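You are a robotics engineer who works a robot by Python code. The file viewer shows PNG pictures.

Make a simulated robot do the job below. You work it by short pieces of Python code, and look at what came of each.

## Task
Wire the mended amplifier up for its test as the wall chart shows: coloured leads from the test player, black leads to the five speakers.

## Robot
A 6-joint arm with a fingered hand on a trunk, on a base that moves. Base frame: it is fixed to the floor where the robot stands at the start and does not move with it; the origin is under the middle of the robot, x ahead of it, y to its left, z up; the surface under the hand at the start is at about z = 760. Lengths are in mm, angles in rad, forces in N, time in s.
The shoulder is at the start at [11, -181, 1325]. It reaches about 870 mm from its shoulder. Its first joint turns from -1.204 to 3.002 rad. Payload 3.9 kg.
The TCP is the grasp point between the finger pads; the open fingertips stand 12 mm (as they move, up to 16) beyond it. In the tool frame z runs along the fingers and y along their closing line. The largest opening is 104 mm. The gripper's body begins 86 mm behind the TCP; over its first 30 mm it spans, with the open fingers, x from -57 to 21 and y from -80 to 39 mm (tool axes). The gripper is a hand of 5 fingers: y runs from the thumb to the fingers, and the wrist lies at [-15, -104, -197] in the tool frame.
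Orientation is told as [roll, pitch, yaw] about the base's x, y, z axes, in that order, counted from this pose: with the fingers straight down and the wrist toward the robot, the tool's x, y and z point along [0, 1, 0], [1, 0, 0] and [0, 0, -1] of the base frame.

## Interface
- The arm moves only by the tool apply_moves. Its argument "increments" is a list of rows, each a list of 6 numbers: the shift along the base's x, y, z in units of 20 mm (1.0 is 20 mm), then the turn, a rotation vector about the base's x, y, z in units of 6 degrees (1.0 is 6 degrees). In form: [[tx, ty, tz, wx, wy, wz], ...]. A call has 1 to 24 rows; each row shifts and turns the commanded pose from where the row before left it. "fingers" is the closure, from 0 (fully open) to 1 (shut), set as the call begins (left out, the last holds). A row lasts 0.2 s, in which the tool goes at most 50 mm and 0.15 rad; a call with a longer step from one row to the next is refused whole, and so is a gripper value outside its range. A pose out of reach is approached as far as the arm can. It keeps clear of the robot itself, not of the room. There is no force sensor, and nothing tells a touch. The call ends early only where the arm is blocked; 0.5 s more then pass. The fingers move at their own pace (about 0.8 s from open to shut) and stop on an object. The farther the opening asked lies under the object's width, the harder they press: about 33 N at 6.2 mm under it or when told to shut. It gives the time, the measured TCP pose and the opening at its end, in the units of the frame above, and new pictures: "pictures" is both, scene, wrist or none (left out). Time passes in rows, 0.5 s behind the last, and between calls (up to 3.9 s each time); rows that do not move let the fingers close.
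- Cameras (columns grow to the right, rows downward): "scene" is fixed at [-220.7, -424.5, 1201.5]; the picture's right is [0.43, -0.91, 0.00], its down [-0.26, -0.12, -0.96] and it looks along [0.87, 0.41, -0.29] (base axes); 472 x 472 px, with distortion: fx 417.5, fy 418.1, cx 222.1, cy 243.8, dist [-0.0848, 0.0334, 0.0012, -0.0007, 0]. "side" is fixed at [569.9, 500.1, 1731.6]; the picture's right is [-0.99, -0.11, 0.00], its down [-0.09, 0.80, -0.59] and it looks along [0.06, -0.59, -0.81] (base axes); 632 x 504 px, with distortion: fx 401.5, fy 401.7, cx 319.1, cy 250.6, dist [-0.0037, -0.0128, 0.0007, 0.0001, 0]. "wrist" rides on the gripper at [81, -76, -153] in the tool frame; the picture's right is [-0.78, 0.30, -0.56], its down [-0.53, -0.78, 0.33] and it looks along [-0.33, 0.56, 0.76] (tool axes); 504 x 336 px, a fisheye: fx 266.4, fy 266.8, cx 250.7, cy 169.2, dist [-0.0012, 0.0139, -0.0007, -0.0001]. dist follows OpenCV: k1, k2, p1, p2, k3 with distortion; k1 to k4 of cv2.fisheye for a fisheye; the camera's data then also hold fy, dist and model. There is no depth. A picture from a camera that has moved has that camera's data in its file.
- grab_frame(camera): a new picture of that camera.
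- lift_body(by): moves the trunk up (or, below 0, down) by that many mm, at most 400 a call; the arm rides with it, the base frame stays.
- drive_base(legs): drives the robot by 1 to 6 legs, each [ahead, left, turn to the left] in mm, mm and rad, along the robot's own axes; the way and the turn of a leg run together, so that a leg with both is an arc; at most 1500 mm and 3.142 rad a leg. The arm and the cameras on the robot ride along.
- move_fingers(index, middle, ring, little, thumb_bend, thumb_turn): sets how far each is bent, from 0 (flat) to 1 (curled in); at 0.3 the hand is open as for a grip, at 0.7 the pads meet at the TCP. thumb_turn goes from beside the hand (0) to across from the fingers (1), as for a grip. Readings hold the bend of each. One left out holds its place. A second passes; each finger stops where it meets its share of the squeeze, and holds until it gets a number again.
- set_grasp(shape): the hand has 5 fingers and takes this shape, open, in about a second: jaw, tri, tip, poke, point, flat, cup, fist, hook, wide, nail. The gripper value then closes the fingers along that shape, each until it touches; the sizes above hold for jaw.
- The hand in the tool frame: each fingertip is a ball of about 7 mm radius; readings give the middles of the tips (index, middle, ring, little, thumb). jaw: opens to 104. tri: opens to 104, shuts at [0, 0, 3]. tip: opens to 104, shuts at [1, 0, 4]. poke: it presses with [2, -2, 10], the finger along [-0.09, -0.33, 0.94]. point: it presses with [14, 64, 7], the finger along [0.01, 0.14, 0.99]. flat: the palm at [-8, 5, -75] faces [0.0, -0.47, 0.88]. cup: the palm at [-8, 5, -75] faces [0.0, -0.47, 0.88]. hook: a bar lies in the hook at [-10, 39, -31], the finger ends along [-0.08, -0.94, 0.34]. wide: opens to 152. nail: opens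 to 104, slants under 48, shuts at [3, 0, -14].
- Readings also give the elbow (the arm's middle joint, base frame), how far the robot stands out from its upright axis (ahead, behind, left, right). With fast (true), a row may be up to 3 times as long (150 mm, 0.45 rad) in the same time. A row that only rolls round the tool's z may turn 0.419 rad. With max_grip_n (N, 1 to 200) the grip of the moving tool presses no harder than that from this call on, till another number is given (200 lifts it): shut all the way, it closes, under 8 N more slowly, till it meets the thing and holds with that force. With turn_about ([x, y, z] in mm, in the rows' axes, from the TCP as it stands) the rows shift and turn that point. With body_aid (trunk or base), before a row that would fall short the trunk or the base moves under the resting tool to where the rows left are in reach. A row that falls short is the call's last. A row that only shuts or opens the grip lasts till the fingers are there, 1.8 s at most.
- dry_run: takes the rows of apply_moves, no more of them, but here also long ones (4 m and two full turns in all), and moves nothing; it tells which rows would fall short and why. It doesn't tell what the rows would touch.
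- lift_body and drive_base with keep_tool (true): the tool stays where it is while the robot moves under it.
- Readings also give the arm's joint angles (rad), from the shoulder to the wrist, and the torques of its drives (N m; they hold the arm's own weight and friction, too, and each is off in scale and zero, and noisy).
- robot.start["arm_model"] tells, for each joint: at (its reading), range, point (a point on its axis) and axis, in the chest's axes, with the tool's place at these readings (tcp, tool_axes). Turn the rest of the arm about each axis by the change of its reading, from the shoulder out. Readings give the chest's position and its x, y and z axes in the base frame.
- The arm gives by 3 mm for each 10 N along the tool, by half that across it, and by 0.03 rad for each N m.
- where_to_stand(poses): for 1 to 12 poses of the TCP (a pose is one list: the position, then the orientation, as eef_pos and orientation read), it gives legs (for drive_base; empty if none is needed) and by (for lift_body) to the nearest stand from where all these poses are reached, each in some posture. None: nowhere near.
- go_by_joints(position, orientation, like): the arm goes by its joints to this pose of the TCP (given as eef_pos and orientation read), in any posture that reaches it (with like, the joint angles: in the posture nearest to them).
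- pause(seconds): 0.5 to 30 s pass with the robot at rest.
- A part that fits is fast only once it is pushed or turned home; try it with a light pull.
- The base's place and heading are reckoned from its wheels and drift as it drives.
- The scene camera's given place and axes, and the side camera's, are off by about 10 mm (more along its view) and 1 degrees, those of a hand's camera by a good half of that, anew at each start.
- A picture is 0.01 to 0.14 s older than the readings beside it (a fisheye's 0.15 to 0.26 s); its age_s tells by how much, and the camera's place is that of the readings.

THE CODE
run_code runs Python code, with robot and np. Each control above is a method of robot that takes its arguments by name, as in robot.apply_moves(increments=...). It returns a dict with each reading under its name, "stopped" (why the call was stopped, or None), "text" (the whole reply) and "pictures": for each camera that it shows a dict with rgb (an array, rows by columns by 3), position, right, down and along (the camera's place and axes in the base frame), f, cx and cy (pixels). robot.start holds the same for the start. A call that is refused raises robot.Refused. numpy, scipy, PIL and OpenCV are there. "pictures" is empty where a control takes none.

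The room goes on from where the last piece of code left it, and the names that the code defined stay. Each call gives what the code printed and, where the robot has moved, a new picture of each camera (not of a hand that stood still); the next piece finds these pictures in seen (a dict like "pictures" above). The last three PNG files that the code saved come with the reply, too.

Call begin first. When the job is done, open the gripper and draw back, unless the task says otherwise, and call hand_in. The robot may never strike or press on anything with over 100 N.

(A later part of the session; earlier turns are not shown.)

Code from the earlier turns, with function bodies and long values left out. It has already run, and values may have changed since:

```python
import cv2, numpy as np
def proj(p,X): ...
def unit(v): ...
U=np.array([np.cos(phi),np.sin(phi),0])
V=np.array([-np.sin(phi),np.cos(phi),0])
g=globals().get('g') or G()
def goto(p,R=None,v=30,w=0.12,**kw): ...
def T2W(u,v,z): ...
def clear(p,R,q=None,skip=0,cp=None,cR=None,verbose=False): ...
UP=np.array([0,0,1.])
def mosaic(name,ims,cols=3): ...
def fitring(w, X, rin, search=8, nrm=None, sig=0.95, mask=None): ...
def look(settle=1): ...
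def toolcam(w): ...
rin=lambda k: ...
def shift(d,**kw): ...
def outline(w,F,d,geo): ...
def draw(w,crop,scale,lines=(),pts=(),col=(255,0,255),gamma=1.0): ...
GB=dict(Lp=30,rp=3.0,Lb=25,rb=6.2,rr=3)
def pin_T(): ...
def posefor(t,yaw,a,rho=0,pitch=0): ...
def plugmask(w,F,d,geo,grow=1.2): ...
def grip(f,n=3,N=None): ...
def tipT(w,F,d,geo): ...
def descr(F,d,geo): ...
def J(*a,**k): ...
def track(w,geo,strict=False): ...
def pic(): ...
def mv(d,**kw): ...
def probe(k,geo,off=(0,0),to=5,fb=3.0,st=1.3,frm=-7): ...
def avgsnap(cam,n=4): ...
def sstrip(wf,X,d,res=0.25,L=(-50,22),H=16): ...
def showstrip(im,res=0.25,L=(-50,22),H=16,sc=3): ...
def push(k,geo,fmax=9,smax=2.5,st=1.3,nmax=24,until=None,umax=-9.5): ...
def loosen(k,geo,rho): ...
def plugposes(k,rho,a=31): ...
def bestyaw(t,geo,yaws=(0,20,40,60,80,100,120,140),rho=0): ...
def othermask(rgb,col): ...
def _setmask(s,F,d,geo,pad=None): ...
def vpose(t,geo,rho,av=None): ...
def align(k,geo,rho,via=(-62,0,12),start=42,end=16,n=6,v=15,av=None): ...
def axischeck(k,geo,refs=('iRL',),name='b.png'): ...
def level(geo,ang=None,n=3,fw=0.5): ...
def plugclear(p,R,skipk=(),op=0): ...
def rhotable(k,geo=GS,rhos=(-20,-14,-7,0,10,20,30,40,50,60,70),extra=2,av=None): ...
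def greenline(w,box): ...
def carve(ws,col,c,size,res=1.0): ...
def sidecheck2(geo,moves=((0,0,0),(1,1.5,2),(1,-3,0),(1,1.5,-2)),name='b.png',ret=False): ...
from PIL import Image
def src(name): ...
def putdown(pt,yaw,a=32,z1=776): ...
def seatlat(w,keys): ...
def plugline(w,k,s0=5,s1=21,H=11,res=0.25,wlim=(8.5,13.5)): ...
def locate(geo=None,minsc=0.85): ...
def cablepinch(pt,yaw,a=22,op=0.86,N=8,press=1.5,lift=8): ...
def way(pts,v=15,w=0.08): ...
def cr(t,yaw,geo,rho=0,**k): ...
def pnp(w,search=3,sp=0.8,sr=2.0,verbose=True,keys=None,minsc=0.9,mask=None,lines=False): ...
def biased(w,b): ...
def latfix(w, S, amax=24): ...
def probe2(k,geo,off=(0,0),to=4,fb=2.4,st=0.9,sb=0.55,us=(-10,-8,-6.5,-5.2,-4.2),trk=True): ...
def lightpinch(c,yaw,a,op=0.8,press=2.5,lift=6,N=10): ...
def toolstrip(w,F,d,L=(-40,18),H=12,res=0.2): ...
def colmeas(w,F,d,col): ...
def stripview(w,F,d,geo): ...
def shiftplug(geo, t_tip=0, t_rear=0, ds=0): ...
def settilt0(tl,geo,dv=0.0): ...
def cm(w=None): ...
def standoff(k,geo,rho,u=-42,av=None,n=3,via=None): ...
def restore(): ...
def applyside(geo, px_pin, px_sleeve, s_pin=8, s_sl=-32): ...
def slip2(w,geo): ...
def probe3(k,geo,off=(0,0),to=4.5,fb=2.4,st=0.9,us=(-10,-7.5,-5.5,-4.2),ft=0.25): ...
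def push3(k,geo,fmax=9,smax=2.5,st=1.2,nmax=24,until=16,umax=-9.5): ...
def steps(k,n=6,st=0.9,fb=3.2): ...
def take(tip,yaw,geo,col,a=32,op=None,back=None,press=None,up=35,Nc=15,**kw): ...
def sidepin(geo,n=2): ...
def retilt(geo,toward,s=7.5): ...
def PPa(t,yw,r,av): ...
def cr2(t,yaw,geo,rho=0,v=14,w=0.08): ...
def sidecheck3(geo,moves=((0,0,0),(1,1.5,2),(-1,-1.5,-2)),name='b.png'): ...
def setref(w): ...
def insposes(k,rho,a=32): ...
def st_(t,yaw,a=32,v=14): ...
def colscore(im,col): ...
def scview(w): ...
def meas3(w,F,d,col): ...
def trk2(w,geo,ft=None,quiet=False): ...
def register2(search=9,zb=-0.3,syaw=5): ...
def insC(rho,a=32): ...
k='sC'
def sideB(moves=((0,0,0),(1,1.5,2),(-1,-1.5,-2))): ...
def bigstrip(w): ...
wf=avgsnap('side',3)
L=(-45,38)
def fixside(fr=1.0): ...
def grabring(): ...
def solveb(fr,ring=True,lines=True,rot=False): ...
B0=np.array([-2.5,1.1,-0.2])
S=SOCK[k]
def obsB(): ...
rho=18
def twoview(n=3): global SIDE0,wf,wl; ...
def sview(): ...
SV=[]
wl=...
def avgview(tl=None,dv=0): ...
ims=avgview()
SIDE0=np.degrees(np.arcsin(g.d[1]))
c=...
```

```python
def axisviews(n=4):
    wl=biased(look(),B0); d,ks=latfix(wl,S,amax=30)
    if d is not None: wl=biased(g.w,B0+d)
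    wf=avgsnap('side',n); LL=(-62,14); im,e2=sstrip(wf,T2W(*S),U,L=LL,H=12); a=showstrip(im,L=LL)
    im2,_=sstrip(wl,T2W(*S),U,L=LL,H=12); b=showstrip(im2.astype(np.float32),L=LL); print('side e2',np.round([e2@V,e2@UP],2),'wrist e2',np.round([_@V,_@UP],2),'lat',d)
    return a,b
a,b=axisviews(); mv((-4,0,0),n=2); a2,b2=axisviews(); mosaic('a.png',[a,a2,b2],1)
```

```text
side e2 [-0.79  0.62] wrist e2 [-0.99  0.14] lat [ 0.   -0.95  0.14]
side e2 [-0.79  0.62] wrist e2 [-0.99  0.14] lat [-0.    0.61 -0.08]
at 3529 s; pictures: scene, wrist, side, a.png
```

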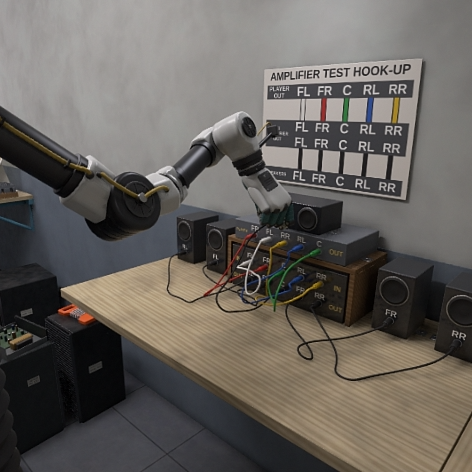

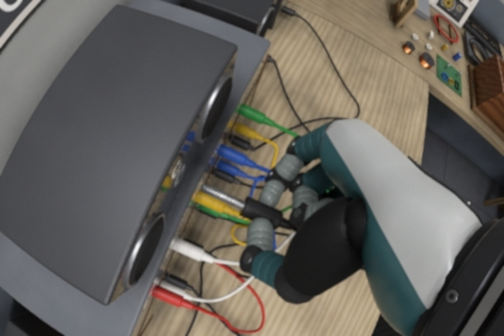

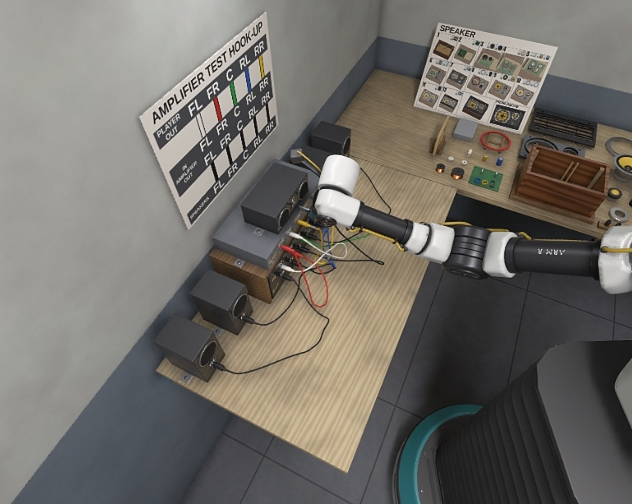

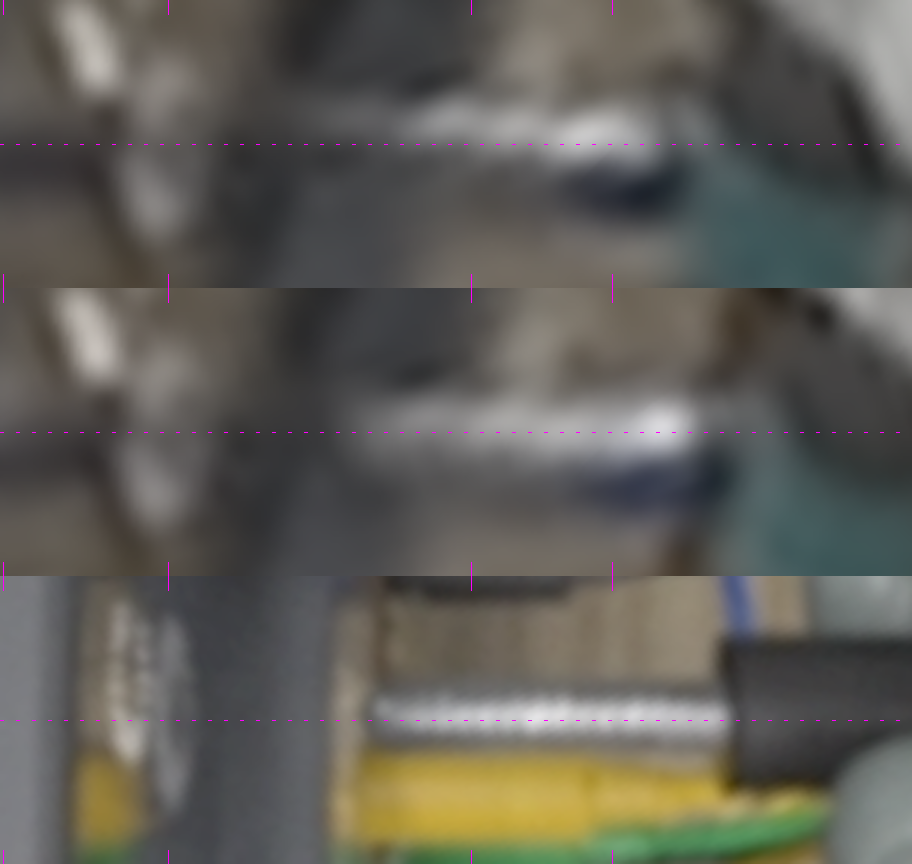

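```python
for n in ['mv','probe','push','loosen','reseat','letoff','axisviews','seatstrip','gaps']:
    try:
        print(src(n))
    except Exception as e:
        print(n,'ERR',e)
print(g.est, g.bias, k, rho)
```

```text
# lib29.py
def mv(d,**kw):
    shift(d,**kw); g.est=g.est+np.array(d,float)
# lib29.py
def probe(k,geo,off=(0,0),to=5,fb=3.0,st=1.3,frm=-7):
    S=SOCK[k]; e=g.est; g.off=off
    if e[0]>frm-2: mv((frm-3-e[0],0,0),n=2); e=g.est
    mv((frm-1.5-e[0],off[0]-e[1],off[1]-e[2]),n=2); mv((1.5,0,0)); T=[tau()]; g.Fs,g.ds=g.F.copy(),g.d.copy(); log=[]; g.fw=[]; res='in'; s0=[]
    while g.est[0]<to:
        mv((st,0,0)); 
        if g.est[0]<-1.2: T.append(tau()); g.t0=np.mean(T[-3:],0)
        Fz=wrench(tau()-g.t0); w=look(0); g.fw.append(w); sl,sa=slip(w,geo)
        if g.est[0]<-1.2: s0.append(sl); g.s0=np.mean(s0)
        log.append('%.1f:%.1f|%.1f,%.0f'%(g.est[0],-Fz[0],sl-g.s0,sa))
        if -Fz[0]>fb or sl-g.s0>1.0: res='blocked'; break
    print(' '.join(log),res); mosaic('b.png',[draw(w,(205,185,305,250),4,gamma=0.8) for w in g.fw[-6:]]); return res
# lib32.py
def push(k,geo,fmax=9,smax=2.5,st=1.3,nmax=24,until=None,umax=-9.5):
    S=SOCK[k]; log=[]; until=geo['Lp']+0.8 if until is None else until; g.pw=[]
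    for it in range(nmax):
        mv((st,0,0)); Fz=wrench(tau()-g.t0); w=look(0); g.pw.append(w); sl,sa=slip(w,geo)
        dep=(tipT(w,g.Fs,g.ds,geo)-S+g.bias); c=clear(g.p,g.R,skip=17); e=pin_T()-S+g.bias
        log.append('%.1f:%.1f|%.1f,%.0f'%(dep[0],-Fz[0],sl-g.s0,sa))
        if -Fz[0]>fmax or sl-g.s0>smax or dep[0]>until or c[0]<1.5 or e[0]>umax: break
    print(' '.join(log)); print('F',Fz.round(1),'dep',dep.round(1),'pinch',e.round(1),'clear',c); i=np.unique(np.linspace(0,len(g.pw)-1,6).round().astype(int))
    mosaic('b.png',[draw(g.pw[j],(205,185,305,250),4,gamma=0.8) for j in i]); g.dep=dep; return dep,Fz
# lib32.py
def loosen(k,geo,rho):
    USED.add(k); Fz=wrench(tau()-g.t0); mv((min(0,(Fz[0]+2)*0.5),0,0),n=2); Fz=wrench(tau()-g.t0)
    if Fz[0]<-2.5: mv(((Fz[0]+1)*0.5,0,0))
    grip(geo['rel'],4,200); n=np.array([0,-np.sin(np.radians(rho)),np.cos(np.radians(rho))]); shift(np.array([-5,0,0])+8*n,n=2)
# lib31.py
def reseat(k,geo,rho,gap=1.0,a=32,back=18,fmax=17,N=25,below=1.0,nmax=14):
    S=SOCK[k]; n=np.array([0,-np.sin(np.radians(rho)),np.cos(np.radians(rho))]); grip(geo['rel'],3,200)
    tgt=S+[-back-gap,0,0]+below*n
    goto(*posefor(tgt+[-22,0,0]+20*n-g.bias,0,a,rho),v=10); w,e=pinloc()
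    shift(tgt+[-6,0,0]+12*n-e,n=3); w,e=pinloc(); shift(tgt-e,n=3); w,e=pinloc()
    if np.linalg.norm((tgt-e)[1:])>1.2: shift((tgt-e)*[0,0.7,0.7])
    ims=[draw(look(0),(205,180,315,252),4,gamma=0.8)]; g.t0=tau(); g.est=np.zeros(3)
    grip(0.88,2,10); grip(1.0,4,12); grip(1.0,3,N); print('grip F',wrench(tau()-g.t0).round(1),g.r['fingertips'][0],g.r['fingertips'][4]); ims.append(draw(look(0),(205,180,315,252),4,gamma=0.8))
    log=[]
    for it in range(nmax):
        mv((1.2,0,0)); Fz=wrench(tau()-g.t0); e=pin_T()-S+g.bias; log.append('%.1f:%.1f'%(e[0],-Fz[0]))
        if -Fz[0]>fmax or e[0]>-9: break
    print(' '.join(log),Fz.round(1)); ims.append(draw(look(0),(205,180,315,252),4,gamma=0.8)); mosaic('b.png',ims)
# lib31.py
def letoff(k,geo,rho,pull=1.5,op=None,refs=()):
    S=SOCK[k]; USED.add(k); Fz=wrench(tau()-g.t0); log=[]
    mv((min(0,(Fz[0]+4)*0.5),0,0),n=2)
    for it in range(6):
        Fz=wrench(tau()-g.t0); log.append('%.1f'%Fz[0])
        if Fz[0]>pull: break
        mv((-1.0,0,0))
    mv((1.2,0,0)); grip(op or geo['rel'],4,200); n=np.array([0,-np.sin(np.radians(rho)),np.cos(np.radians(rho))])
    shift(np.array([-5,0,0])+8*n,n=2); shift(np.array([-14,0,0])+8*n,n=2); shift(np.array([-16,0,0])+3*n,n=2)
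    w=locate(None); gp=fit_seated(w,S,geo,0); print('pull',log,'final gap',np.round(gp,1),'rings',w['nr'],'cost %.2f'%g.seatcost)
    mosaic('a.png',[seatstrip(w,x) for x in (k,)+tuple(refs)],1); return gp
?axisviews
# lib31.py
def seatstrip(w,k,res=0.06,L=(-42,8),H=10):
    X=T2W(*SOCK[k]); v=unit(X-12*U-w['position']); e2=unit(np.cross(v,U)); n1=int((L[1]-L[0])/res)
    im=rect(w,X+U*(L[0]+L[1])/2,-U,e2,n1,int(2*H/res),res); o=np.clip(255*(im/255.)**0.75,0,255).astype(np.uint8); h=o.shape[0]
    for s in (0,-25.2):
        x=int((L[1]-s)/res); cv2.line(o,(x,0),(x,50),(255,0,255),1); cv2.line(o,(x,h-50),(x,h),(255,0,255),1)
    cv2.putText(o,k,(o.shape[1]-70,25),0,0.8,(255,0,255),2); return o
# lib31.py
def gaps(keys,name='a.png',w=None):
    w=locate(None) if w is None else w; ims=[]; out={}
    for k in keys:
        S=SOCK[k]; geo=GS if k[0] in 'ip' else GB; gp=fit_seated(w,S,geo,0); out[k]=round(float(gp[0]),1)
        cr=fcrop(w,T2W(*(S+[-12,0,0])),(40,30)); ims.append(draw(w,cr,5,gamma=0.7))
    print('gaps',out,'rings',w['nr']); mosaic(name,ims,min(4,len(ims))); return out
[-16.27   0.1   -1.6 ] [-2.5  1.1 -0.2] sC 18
at 3529 s; pictures: none, as the robot has not moved
```

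```python
import inspect
g.est=np.array([-16.5,0,0])
mv((6,0,0),n=2)
r=axisviews()
print(type(r), [getattr(x,'shape',None) for x in r] if isinstance(r,(tuple,list)) else None)
a_,b_=r
from PIL import Image
Image.fromarray(a_).save('a.png'); Image.fromarray(b_).save('b.png')
```

```text
side e2 [-0.79  0.62] wrist e2 [-0.99  0.14] lat [ 0.   -1.1   0.16]
<class 'tuple'> [(288, 912, 3), (288, 912, 3)]
at 3530 s; pictures: scene, wrist, side, a.png, b.png
```

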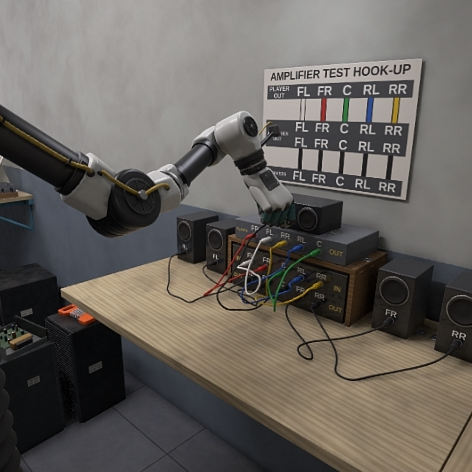

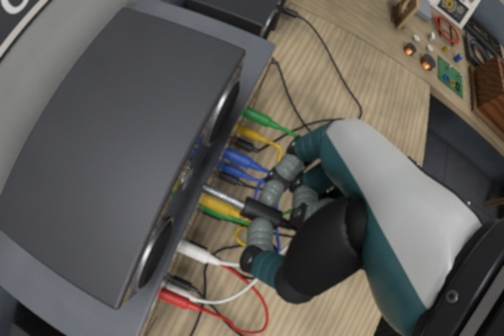

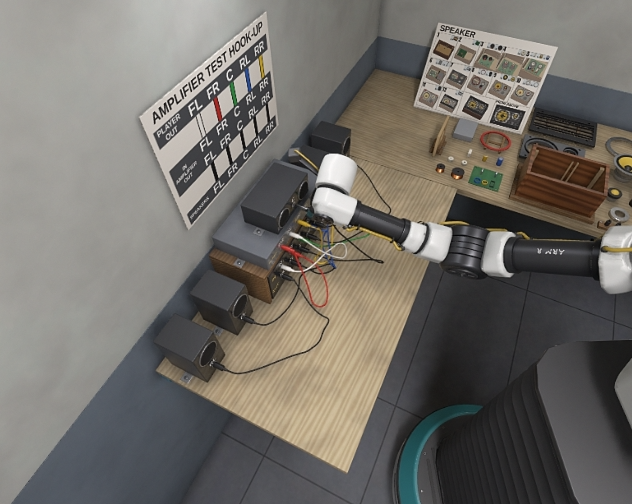

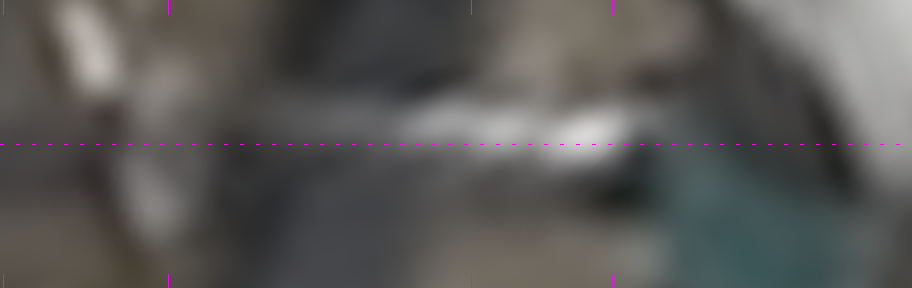

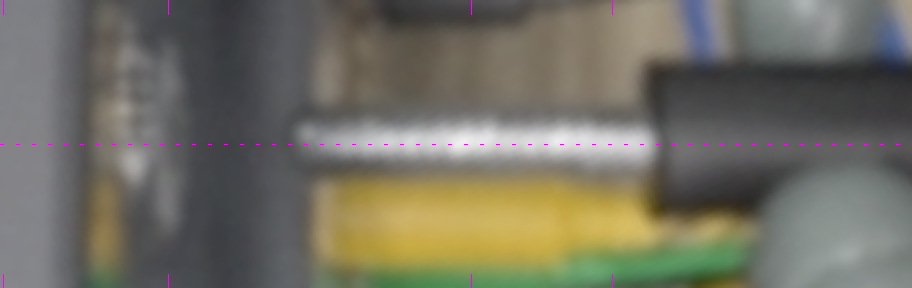

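```python
for n in ['twoview','obsB','fixside','settilt0','latfix','bigstrip','track']:
    print(src(n))
im=seen['side']['rgb']; 
c=cv2.resize(im[185:230,280:340],None,fx=15,fy=15,interpolation=cv2.INTER_CUBIC)
Image.fromarray(np.clip(255*(c/255.)**0.7,0,255).astype(np.uint8)).save('a.png')
im=seen['scene']['rgb']; 
c=cv2.resize(im[190:250,250:330],None,fx=12,fy=12,interpolation=cv2.INTER_CUBIC)
Image.fromarray(np.clip(255*(c/255.)**0.6,0,255).astype(np.uint8)).save('b.png')
```

```text
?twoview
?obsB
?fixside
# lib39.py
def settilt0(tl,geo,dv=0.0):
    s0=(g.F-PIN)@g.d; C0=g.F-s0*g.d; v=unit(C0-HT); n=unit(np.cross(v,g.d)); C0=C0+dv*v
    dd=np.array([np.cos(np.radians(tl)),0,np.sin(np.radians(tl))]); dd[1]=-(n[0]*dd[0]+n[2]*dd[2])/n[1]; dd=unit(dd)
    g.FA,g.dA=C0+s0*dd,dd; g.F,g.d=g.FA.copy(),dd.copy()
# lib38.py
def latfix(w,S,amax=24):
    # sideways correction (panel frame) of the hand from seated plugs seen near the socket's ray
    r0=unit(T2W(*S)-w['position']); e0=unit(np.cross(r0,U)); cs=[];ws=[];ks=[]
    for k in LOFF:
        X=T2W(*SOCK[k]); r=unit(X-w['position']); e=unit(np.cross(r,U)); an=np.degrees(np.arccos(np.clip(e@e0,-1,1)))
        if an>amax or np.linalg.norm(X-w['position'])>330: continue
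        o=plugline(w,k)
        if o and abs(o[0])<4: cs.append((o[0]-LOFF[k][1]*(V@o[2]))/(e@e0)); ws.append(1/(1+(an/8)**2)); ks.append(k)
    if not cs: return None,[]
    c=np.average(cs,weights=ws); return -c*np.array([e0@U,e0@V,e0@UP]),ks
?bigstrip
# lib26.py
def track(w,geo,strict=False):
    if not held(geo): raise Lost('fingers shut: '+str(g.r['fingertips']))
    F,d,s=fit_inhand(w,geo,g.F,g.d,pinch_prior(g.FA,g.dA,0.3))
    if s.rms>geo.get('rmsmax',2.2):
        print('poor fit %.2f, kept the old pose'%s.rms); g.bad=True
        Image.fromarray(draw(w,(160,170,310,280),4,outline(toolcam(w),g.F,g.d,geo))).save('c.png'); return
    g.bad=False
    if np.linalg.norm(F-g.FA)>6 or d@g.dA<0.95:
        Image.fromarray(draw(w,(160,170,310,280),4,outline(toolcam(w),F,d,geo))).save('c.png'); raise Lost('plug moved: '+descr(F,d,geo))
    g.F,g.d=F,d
at 3530 s; pictures: a.png, b.png
```

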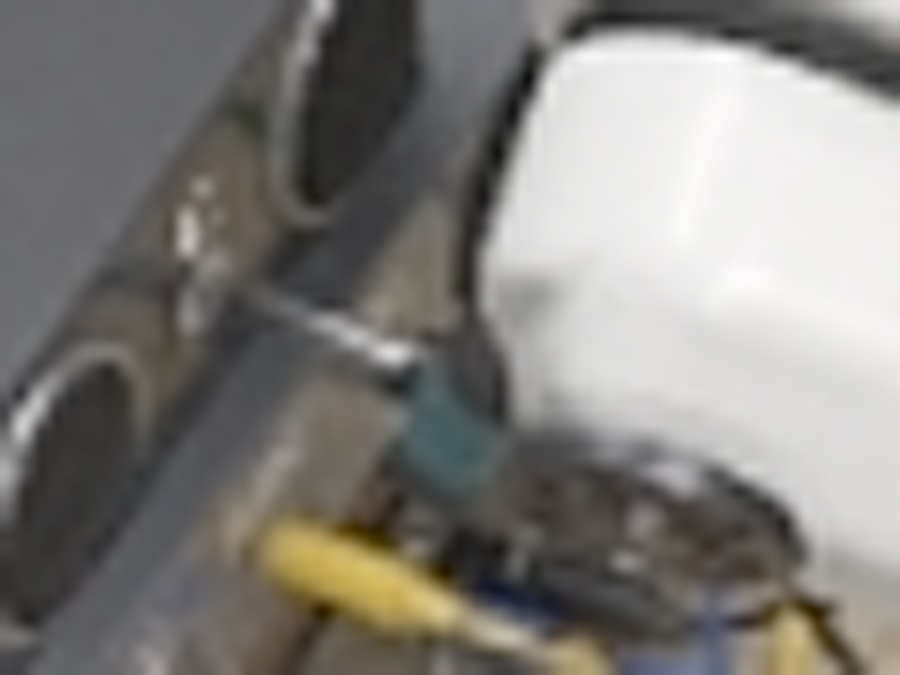

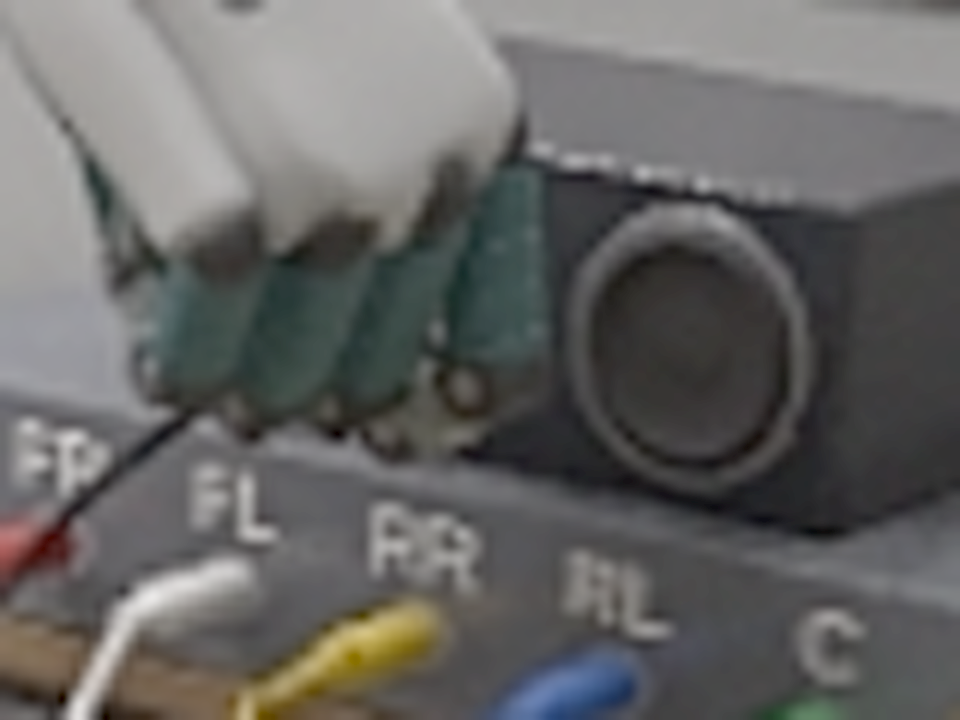

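```python
print(GB)
mv((4,0,-1.5),n=2)
a_,b_=axisviews()
Image.fromarray(np.vstack([a_,b_])).save('a.png')
w=look(0); track(w,GB); print(descr(g.F,g.d,GB)); print((tipT(w,g.F,g.d,GB)-S+g.bias).round(1), g.est)
im=robot.grab_frame(camera='side')['pictures']['side']['rgb']; 
c=cv2.resize(im[185:230,280:340],None,fx=15,fy=15,interpolation=cv2.INTER_CUBIC)
Image.fromarray(np.clip(255*(c/255.)**0.7,0,255).astype(np.uint8)).save('b.png')
```

```text
{'Lp': 30, 'rp': 3.0, 'Lb': 25, 'rb': 6.2, 'rr': 3, 'pre': 0.84, 'rel': 0.81, 'push': 0.96, 'f': 0.905, 'rmsmax': 3.2}
side e2 [-0.79  0.62] wrist e2 [-0.99  0.14] lat [-0.   -0.17  0.02]
tip [44.8  1.   2.1] F [16.8  0.3 -8.6] tilt 21.0 side 1.5 rms 1.25
[-5.1  0.1 -2.4] [-6.5  0.  -1.5]
at 3531 s; pictures: scene, wrist, side, a.png, b.png
```

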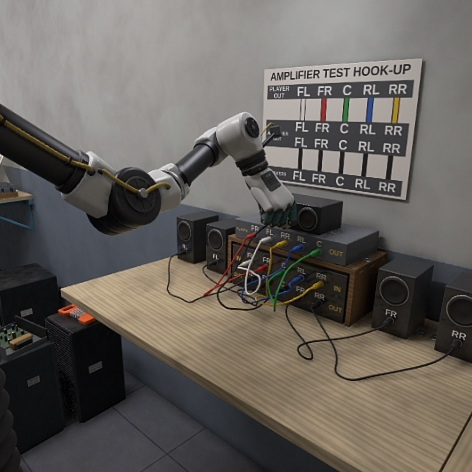

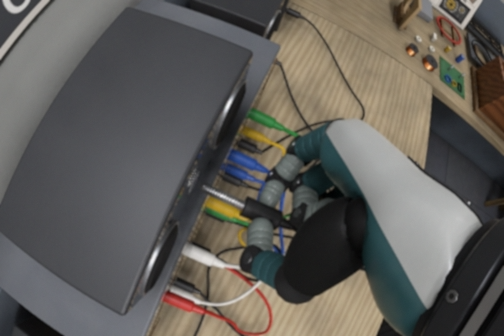

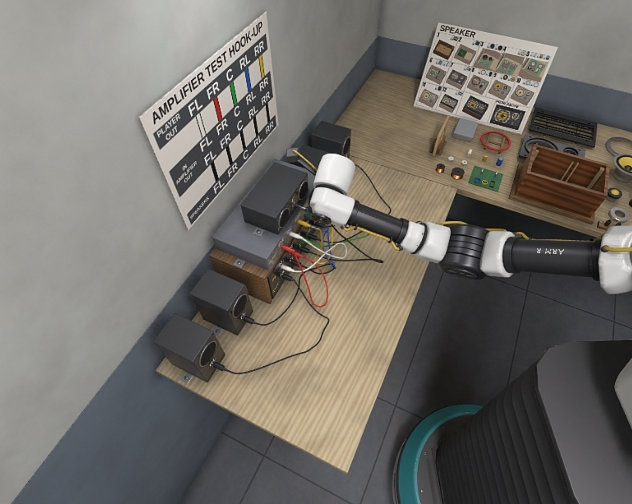

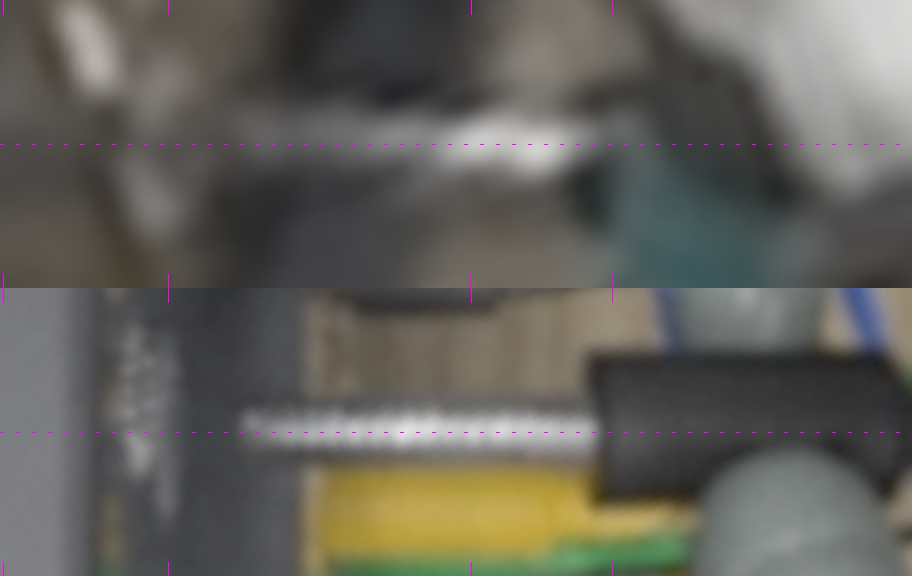

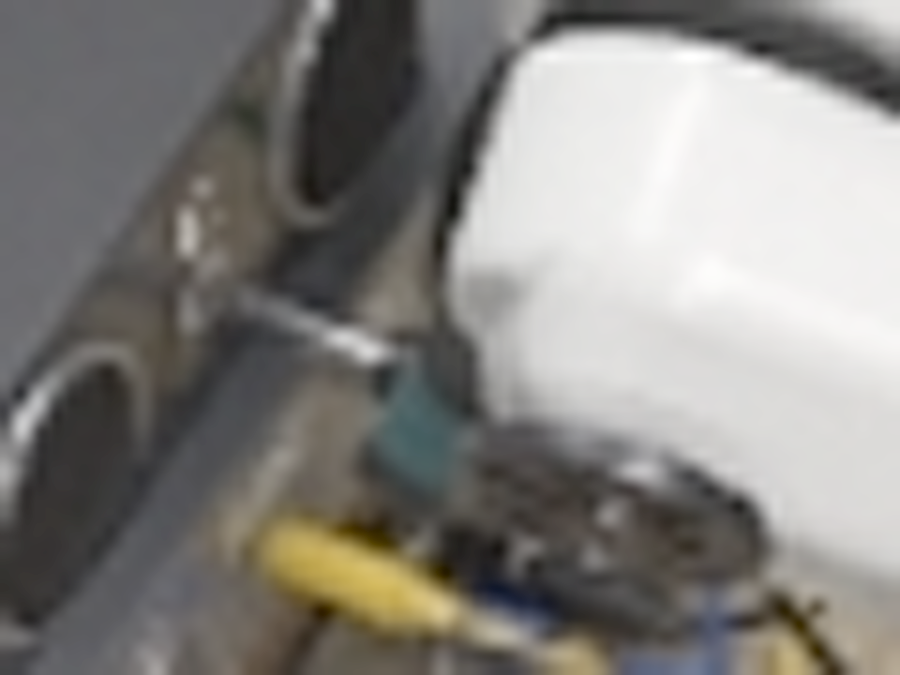

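```python
g.est=np.array([-6.0,0,0]); res=probe(k,GB,to=8,st=1.5,frm=-6)
a_,b_=axisviews()
Image.fromarray(np.vstack([a_,b_])).save('a.png')
```

```text
-4.5:-0.0|0.0,0 -3.0:0.3|-0.1,2 -1.5:-0.1|-0.1,2 0.0:-0.0|-0.2,2 1.5:-0.2|-0.0,1 3.0:-0.3|0.0,1 4.5:-0.1|0.1,0 6.0:-0.1|-0.0,-0 7.5:0.0|-0.0,-0 9.0:1.7|0.2,0 in
side e2 [-0.79  0.62] wrist e2 [-0.99  0.13] lat [-0.   -1.15  0.16]
at 3539 s; pictures: scene, wrist, side, b.png, a.png
```

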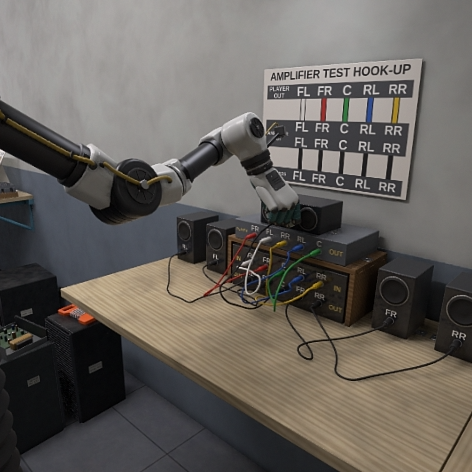

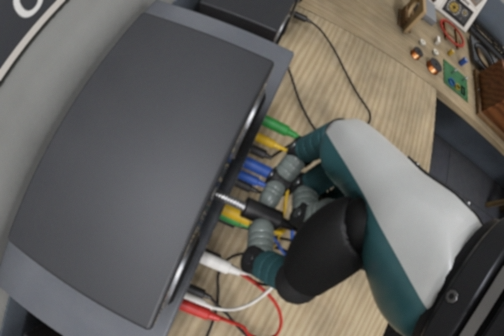

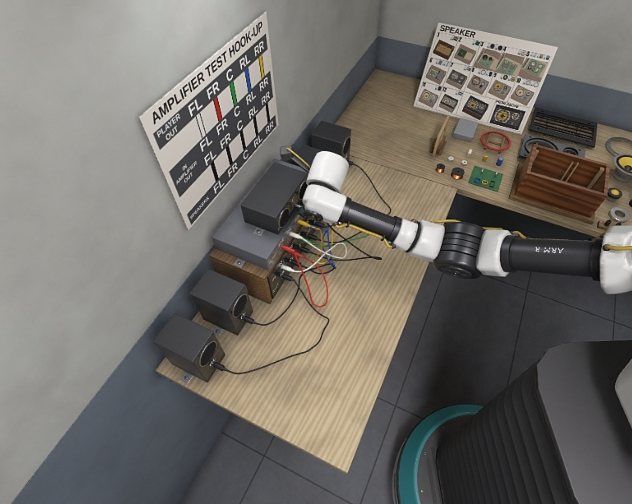

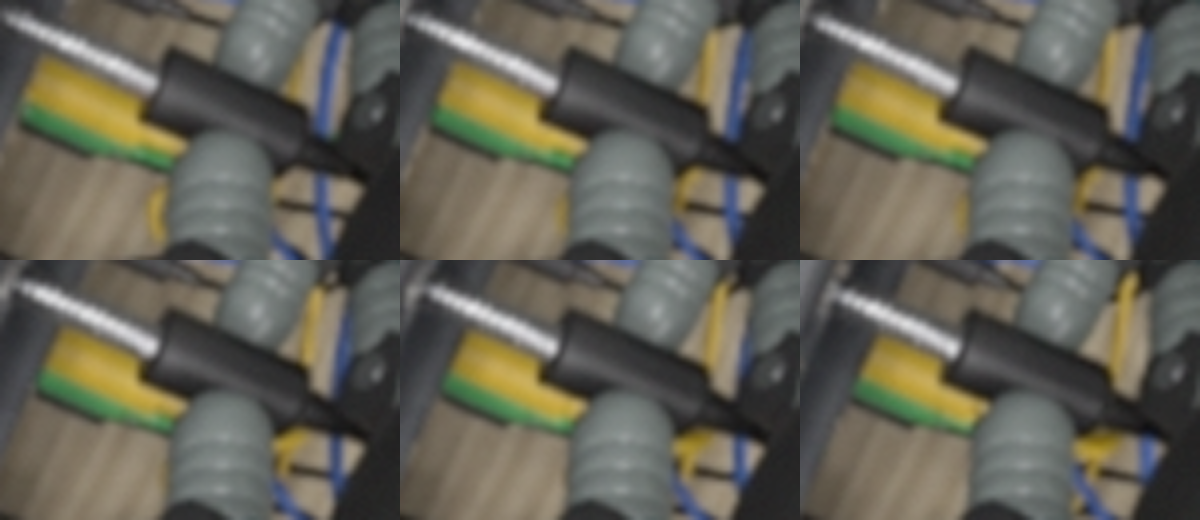

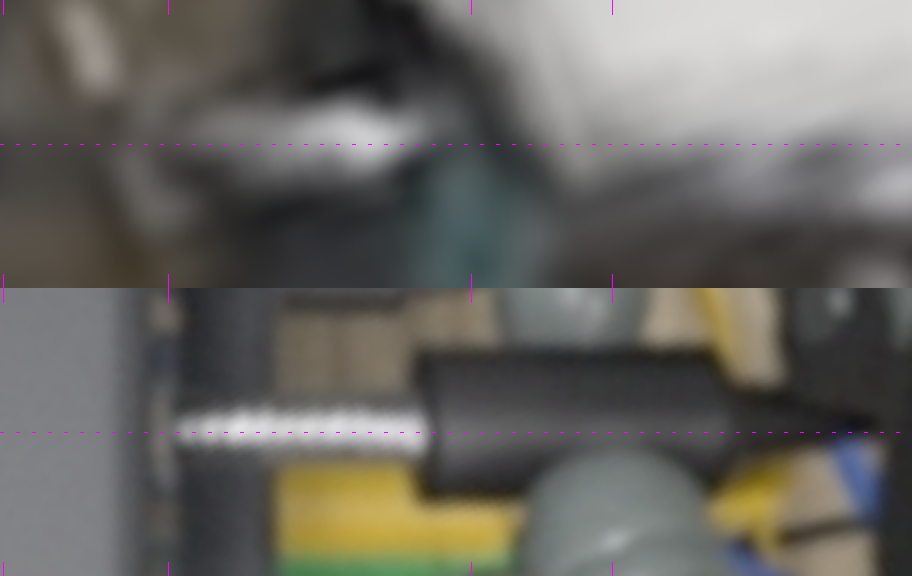

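```python
grip(1,3,25)
dep,Fz=push(k,GB,fmax=18,smax=5,st=1.6,nmax=26,umax=-10.5)
a_,b_=axisviews()
Image.fromarray(np.vstack([a_,b_])).save('a.png')
```

```text
9.0:1.3|1.4,-4 8.8:2.6|1.8,-1 10.4:4.8|2.3,-2 10.6:7.9|2.6,-2 10.1:10.1|2.7,-0 10.4:11.7|3.0,-1 10.3:13.6|3.3,-1 11.3:15.3|3.5,-1 11.8:15.3|3.9,-1 12.1:16.8|5.2,-3
F [-16.8   1.2   1.2] dep [12.1  2.2 -0.7] pinch [-27.8  -0.8  -0.4] clear (68.3, 'spkC', 17)
side e2 [-0.79  0.62] wrist e2 [-0.99  0.14] lat [ 0.   -0.89  0.13]
at 3547 s; pictures: scene, wrist, side, b.png, a.png
```

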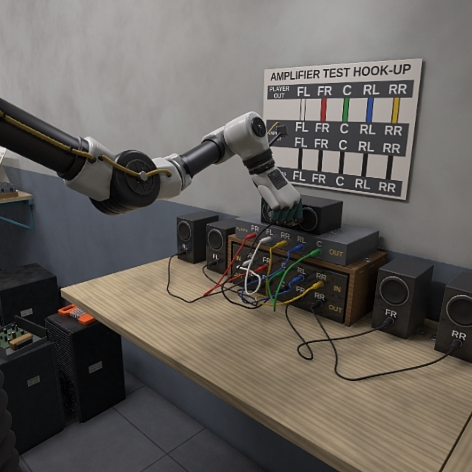

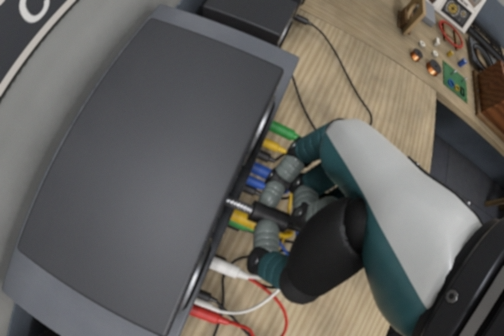

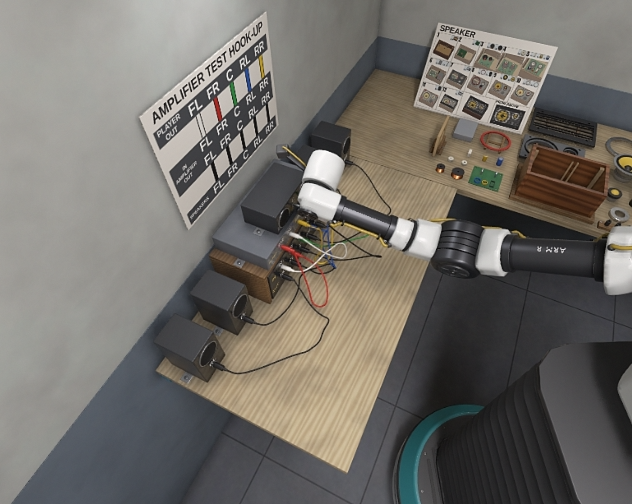

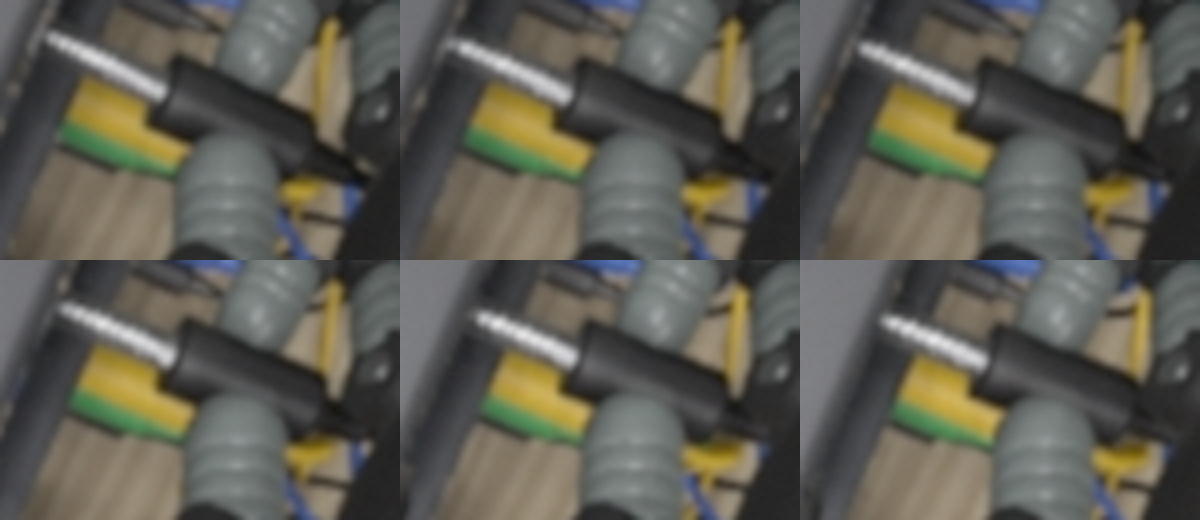

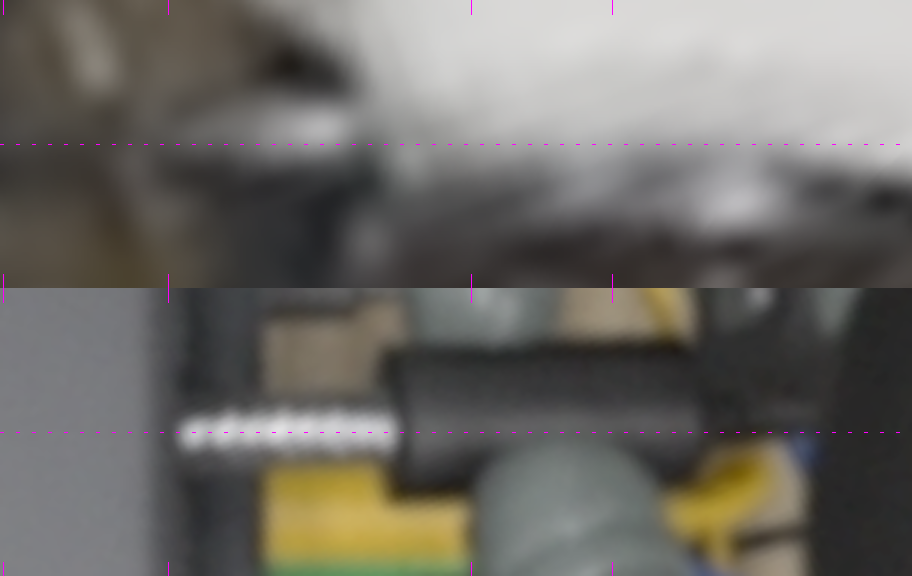

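```python
loosen(k,GB,rho)
a_,b_=axisviews()
Image.fromarray(np.vstack([a_,b_])).save('a.png')
print(src('pinloc'))
```

```text
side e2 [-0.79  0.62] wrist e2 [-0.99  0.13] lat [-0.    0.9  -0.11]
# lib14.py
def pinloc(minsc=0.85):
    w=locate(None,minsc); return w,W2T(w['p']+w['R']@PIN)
at 3551 s; pictures: scene, wrist, side, a.png
```

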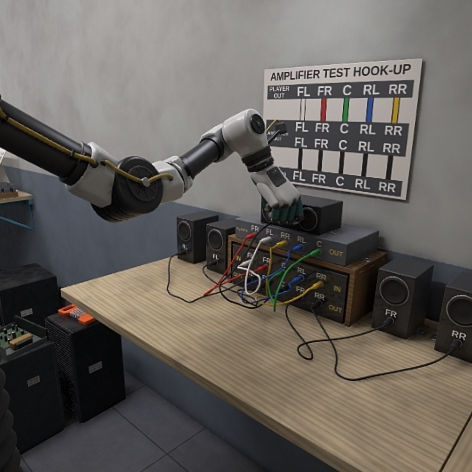

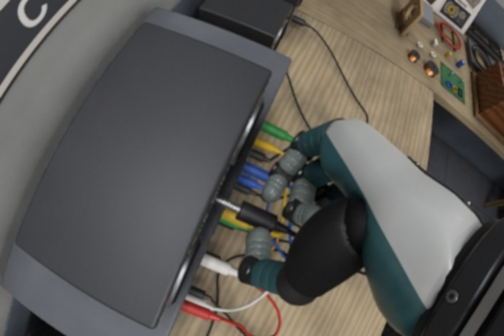

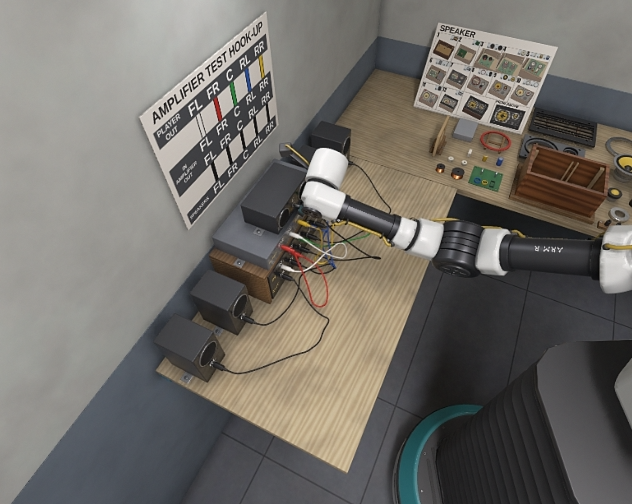

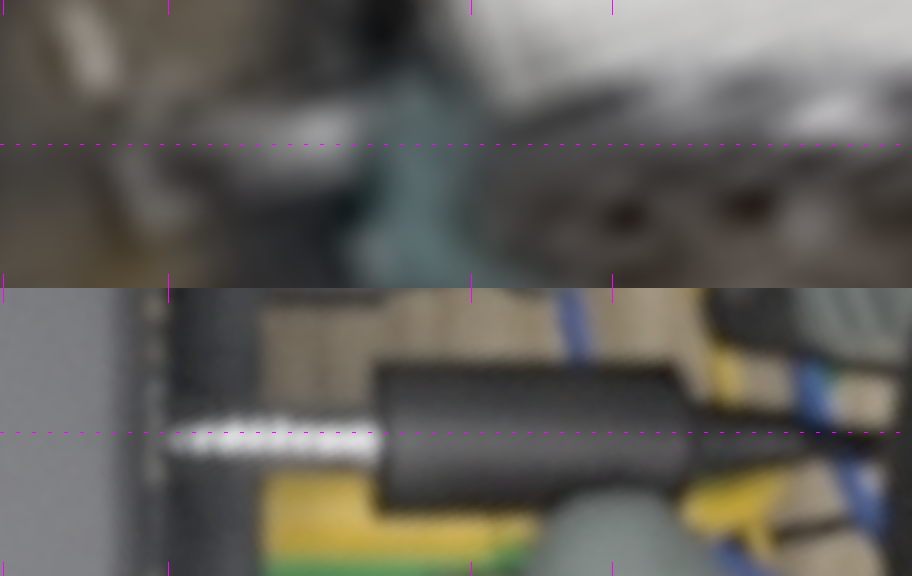

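```python
print(src('locate')); print(src('push2'))
g.bias=np.array(B0,float).copy()
n_=np.array([0,-np.sin(np.radians(rho)),np.cos(np.radians(rho))])
print('pinch now',(pin_T()+B0-S).round(1))
tgt=S+[-19-18,0,0]+1.0*n_
goto(*posefor(tgt+[-8,0,0]+12*n_-B0,0,26,rho),v=6)
print('pinch now',(pin_T()+B0-S).round(1), clear(g.p,g.R,skip=17))
a_,b_=axisviews()
Image.fromarray(np.vstack([a_,b_])).save('a.png')
```

```text
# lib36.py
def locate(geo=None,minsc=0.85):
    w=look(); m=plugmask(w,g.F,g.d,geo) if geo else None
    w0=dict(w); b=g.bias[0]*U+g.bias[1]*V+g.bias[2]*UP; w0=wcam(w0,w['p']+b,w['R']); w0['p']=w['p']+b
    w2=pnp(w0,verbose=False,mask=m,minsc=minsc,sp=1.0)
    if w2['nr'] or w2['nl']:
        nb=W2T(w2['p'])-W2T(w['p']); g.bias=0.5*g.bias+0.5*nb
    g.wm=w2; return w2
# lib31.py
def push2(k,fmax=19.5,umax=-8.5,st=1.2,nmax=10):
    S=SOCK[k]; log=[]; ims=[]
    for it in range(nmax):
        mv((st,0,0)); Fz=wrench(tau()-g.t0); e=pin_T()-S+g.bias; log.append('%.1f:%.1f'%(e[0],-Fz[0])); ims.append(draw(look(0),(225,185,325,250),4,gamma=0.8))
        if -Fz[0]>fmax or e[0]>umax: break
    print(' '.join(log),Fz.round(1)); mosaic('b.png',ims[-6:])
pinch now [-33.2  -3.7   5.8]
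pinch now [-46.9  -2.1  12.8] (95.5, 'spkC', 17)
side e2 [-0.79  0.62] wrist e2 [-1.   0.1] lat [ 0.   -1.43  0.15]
at 3553 s; pictures: scene, wrist, side, a.png
```

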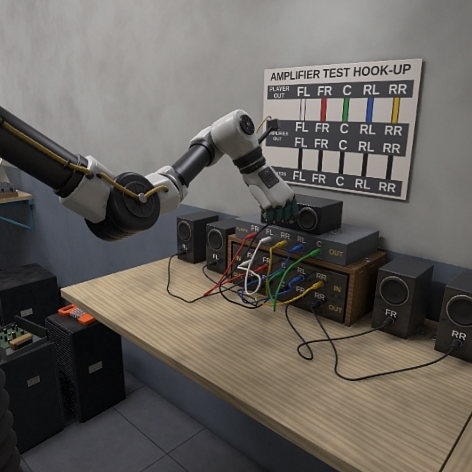

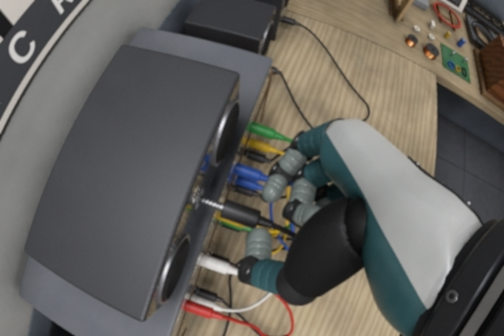

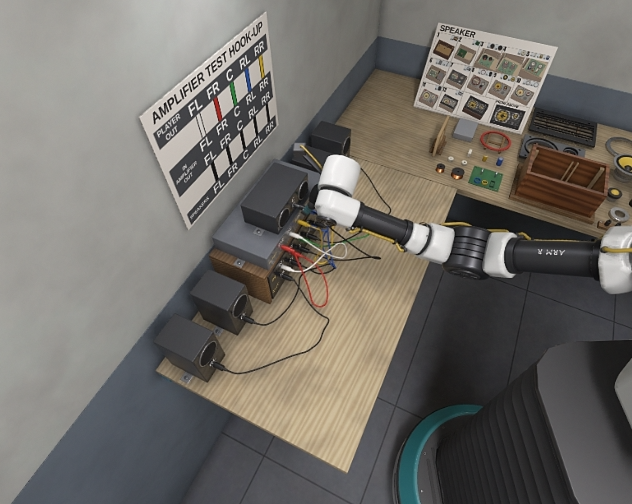

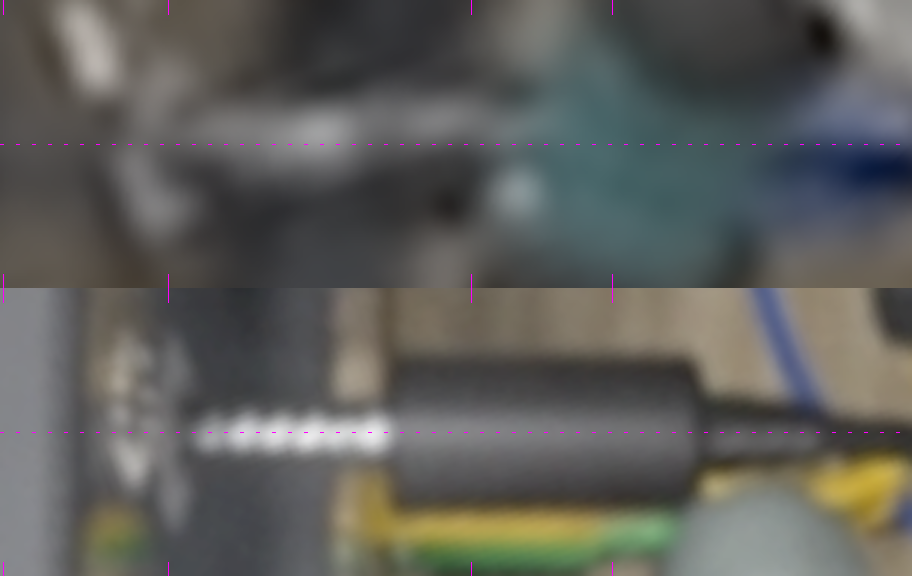

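```python
e=pin_T()+B0; shift((tgt-e),n=3); e=pin_T()+B0; print((e-S).round(1))
if np.linalg.norm((tgt-e)[1:])>1.0: shift((tgt-e)*[0.5,0.7,0.7]); e=pin_T()+B0; print((e-S).round(1))
a_,b_=axisviews()
Image.fromarray(np.vstack([a_,b_])).save('a.png'); print(g.r['fingertips'])
```

```text
[-35.7  -2.9   0.6]
[-38.1   0.8   0.7]
side e2 [-0.79  0.62] wrist e2 [-0.99  0.13] lat [-0.   -0.69  0.09]
[[2.8, 17.3, -14.0], [-9.2, -3.3, -46.9], [-25.5, -7.2, -55.1], [-37.3, -7.0, -61.5], [1.7, -17.8, -15.5]]
at 3554 s; pictures: scene, wrist, side, a.png
```

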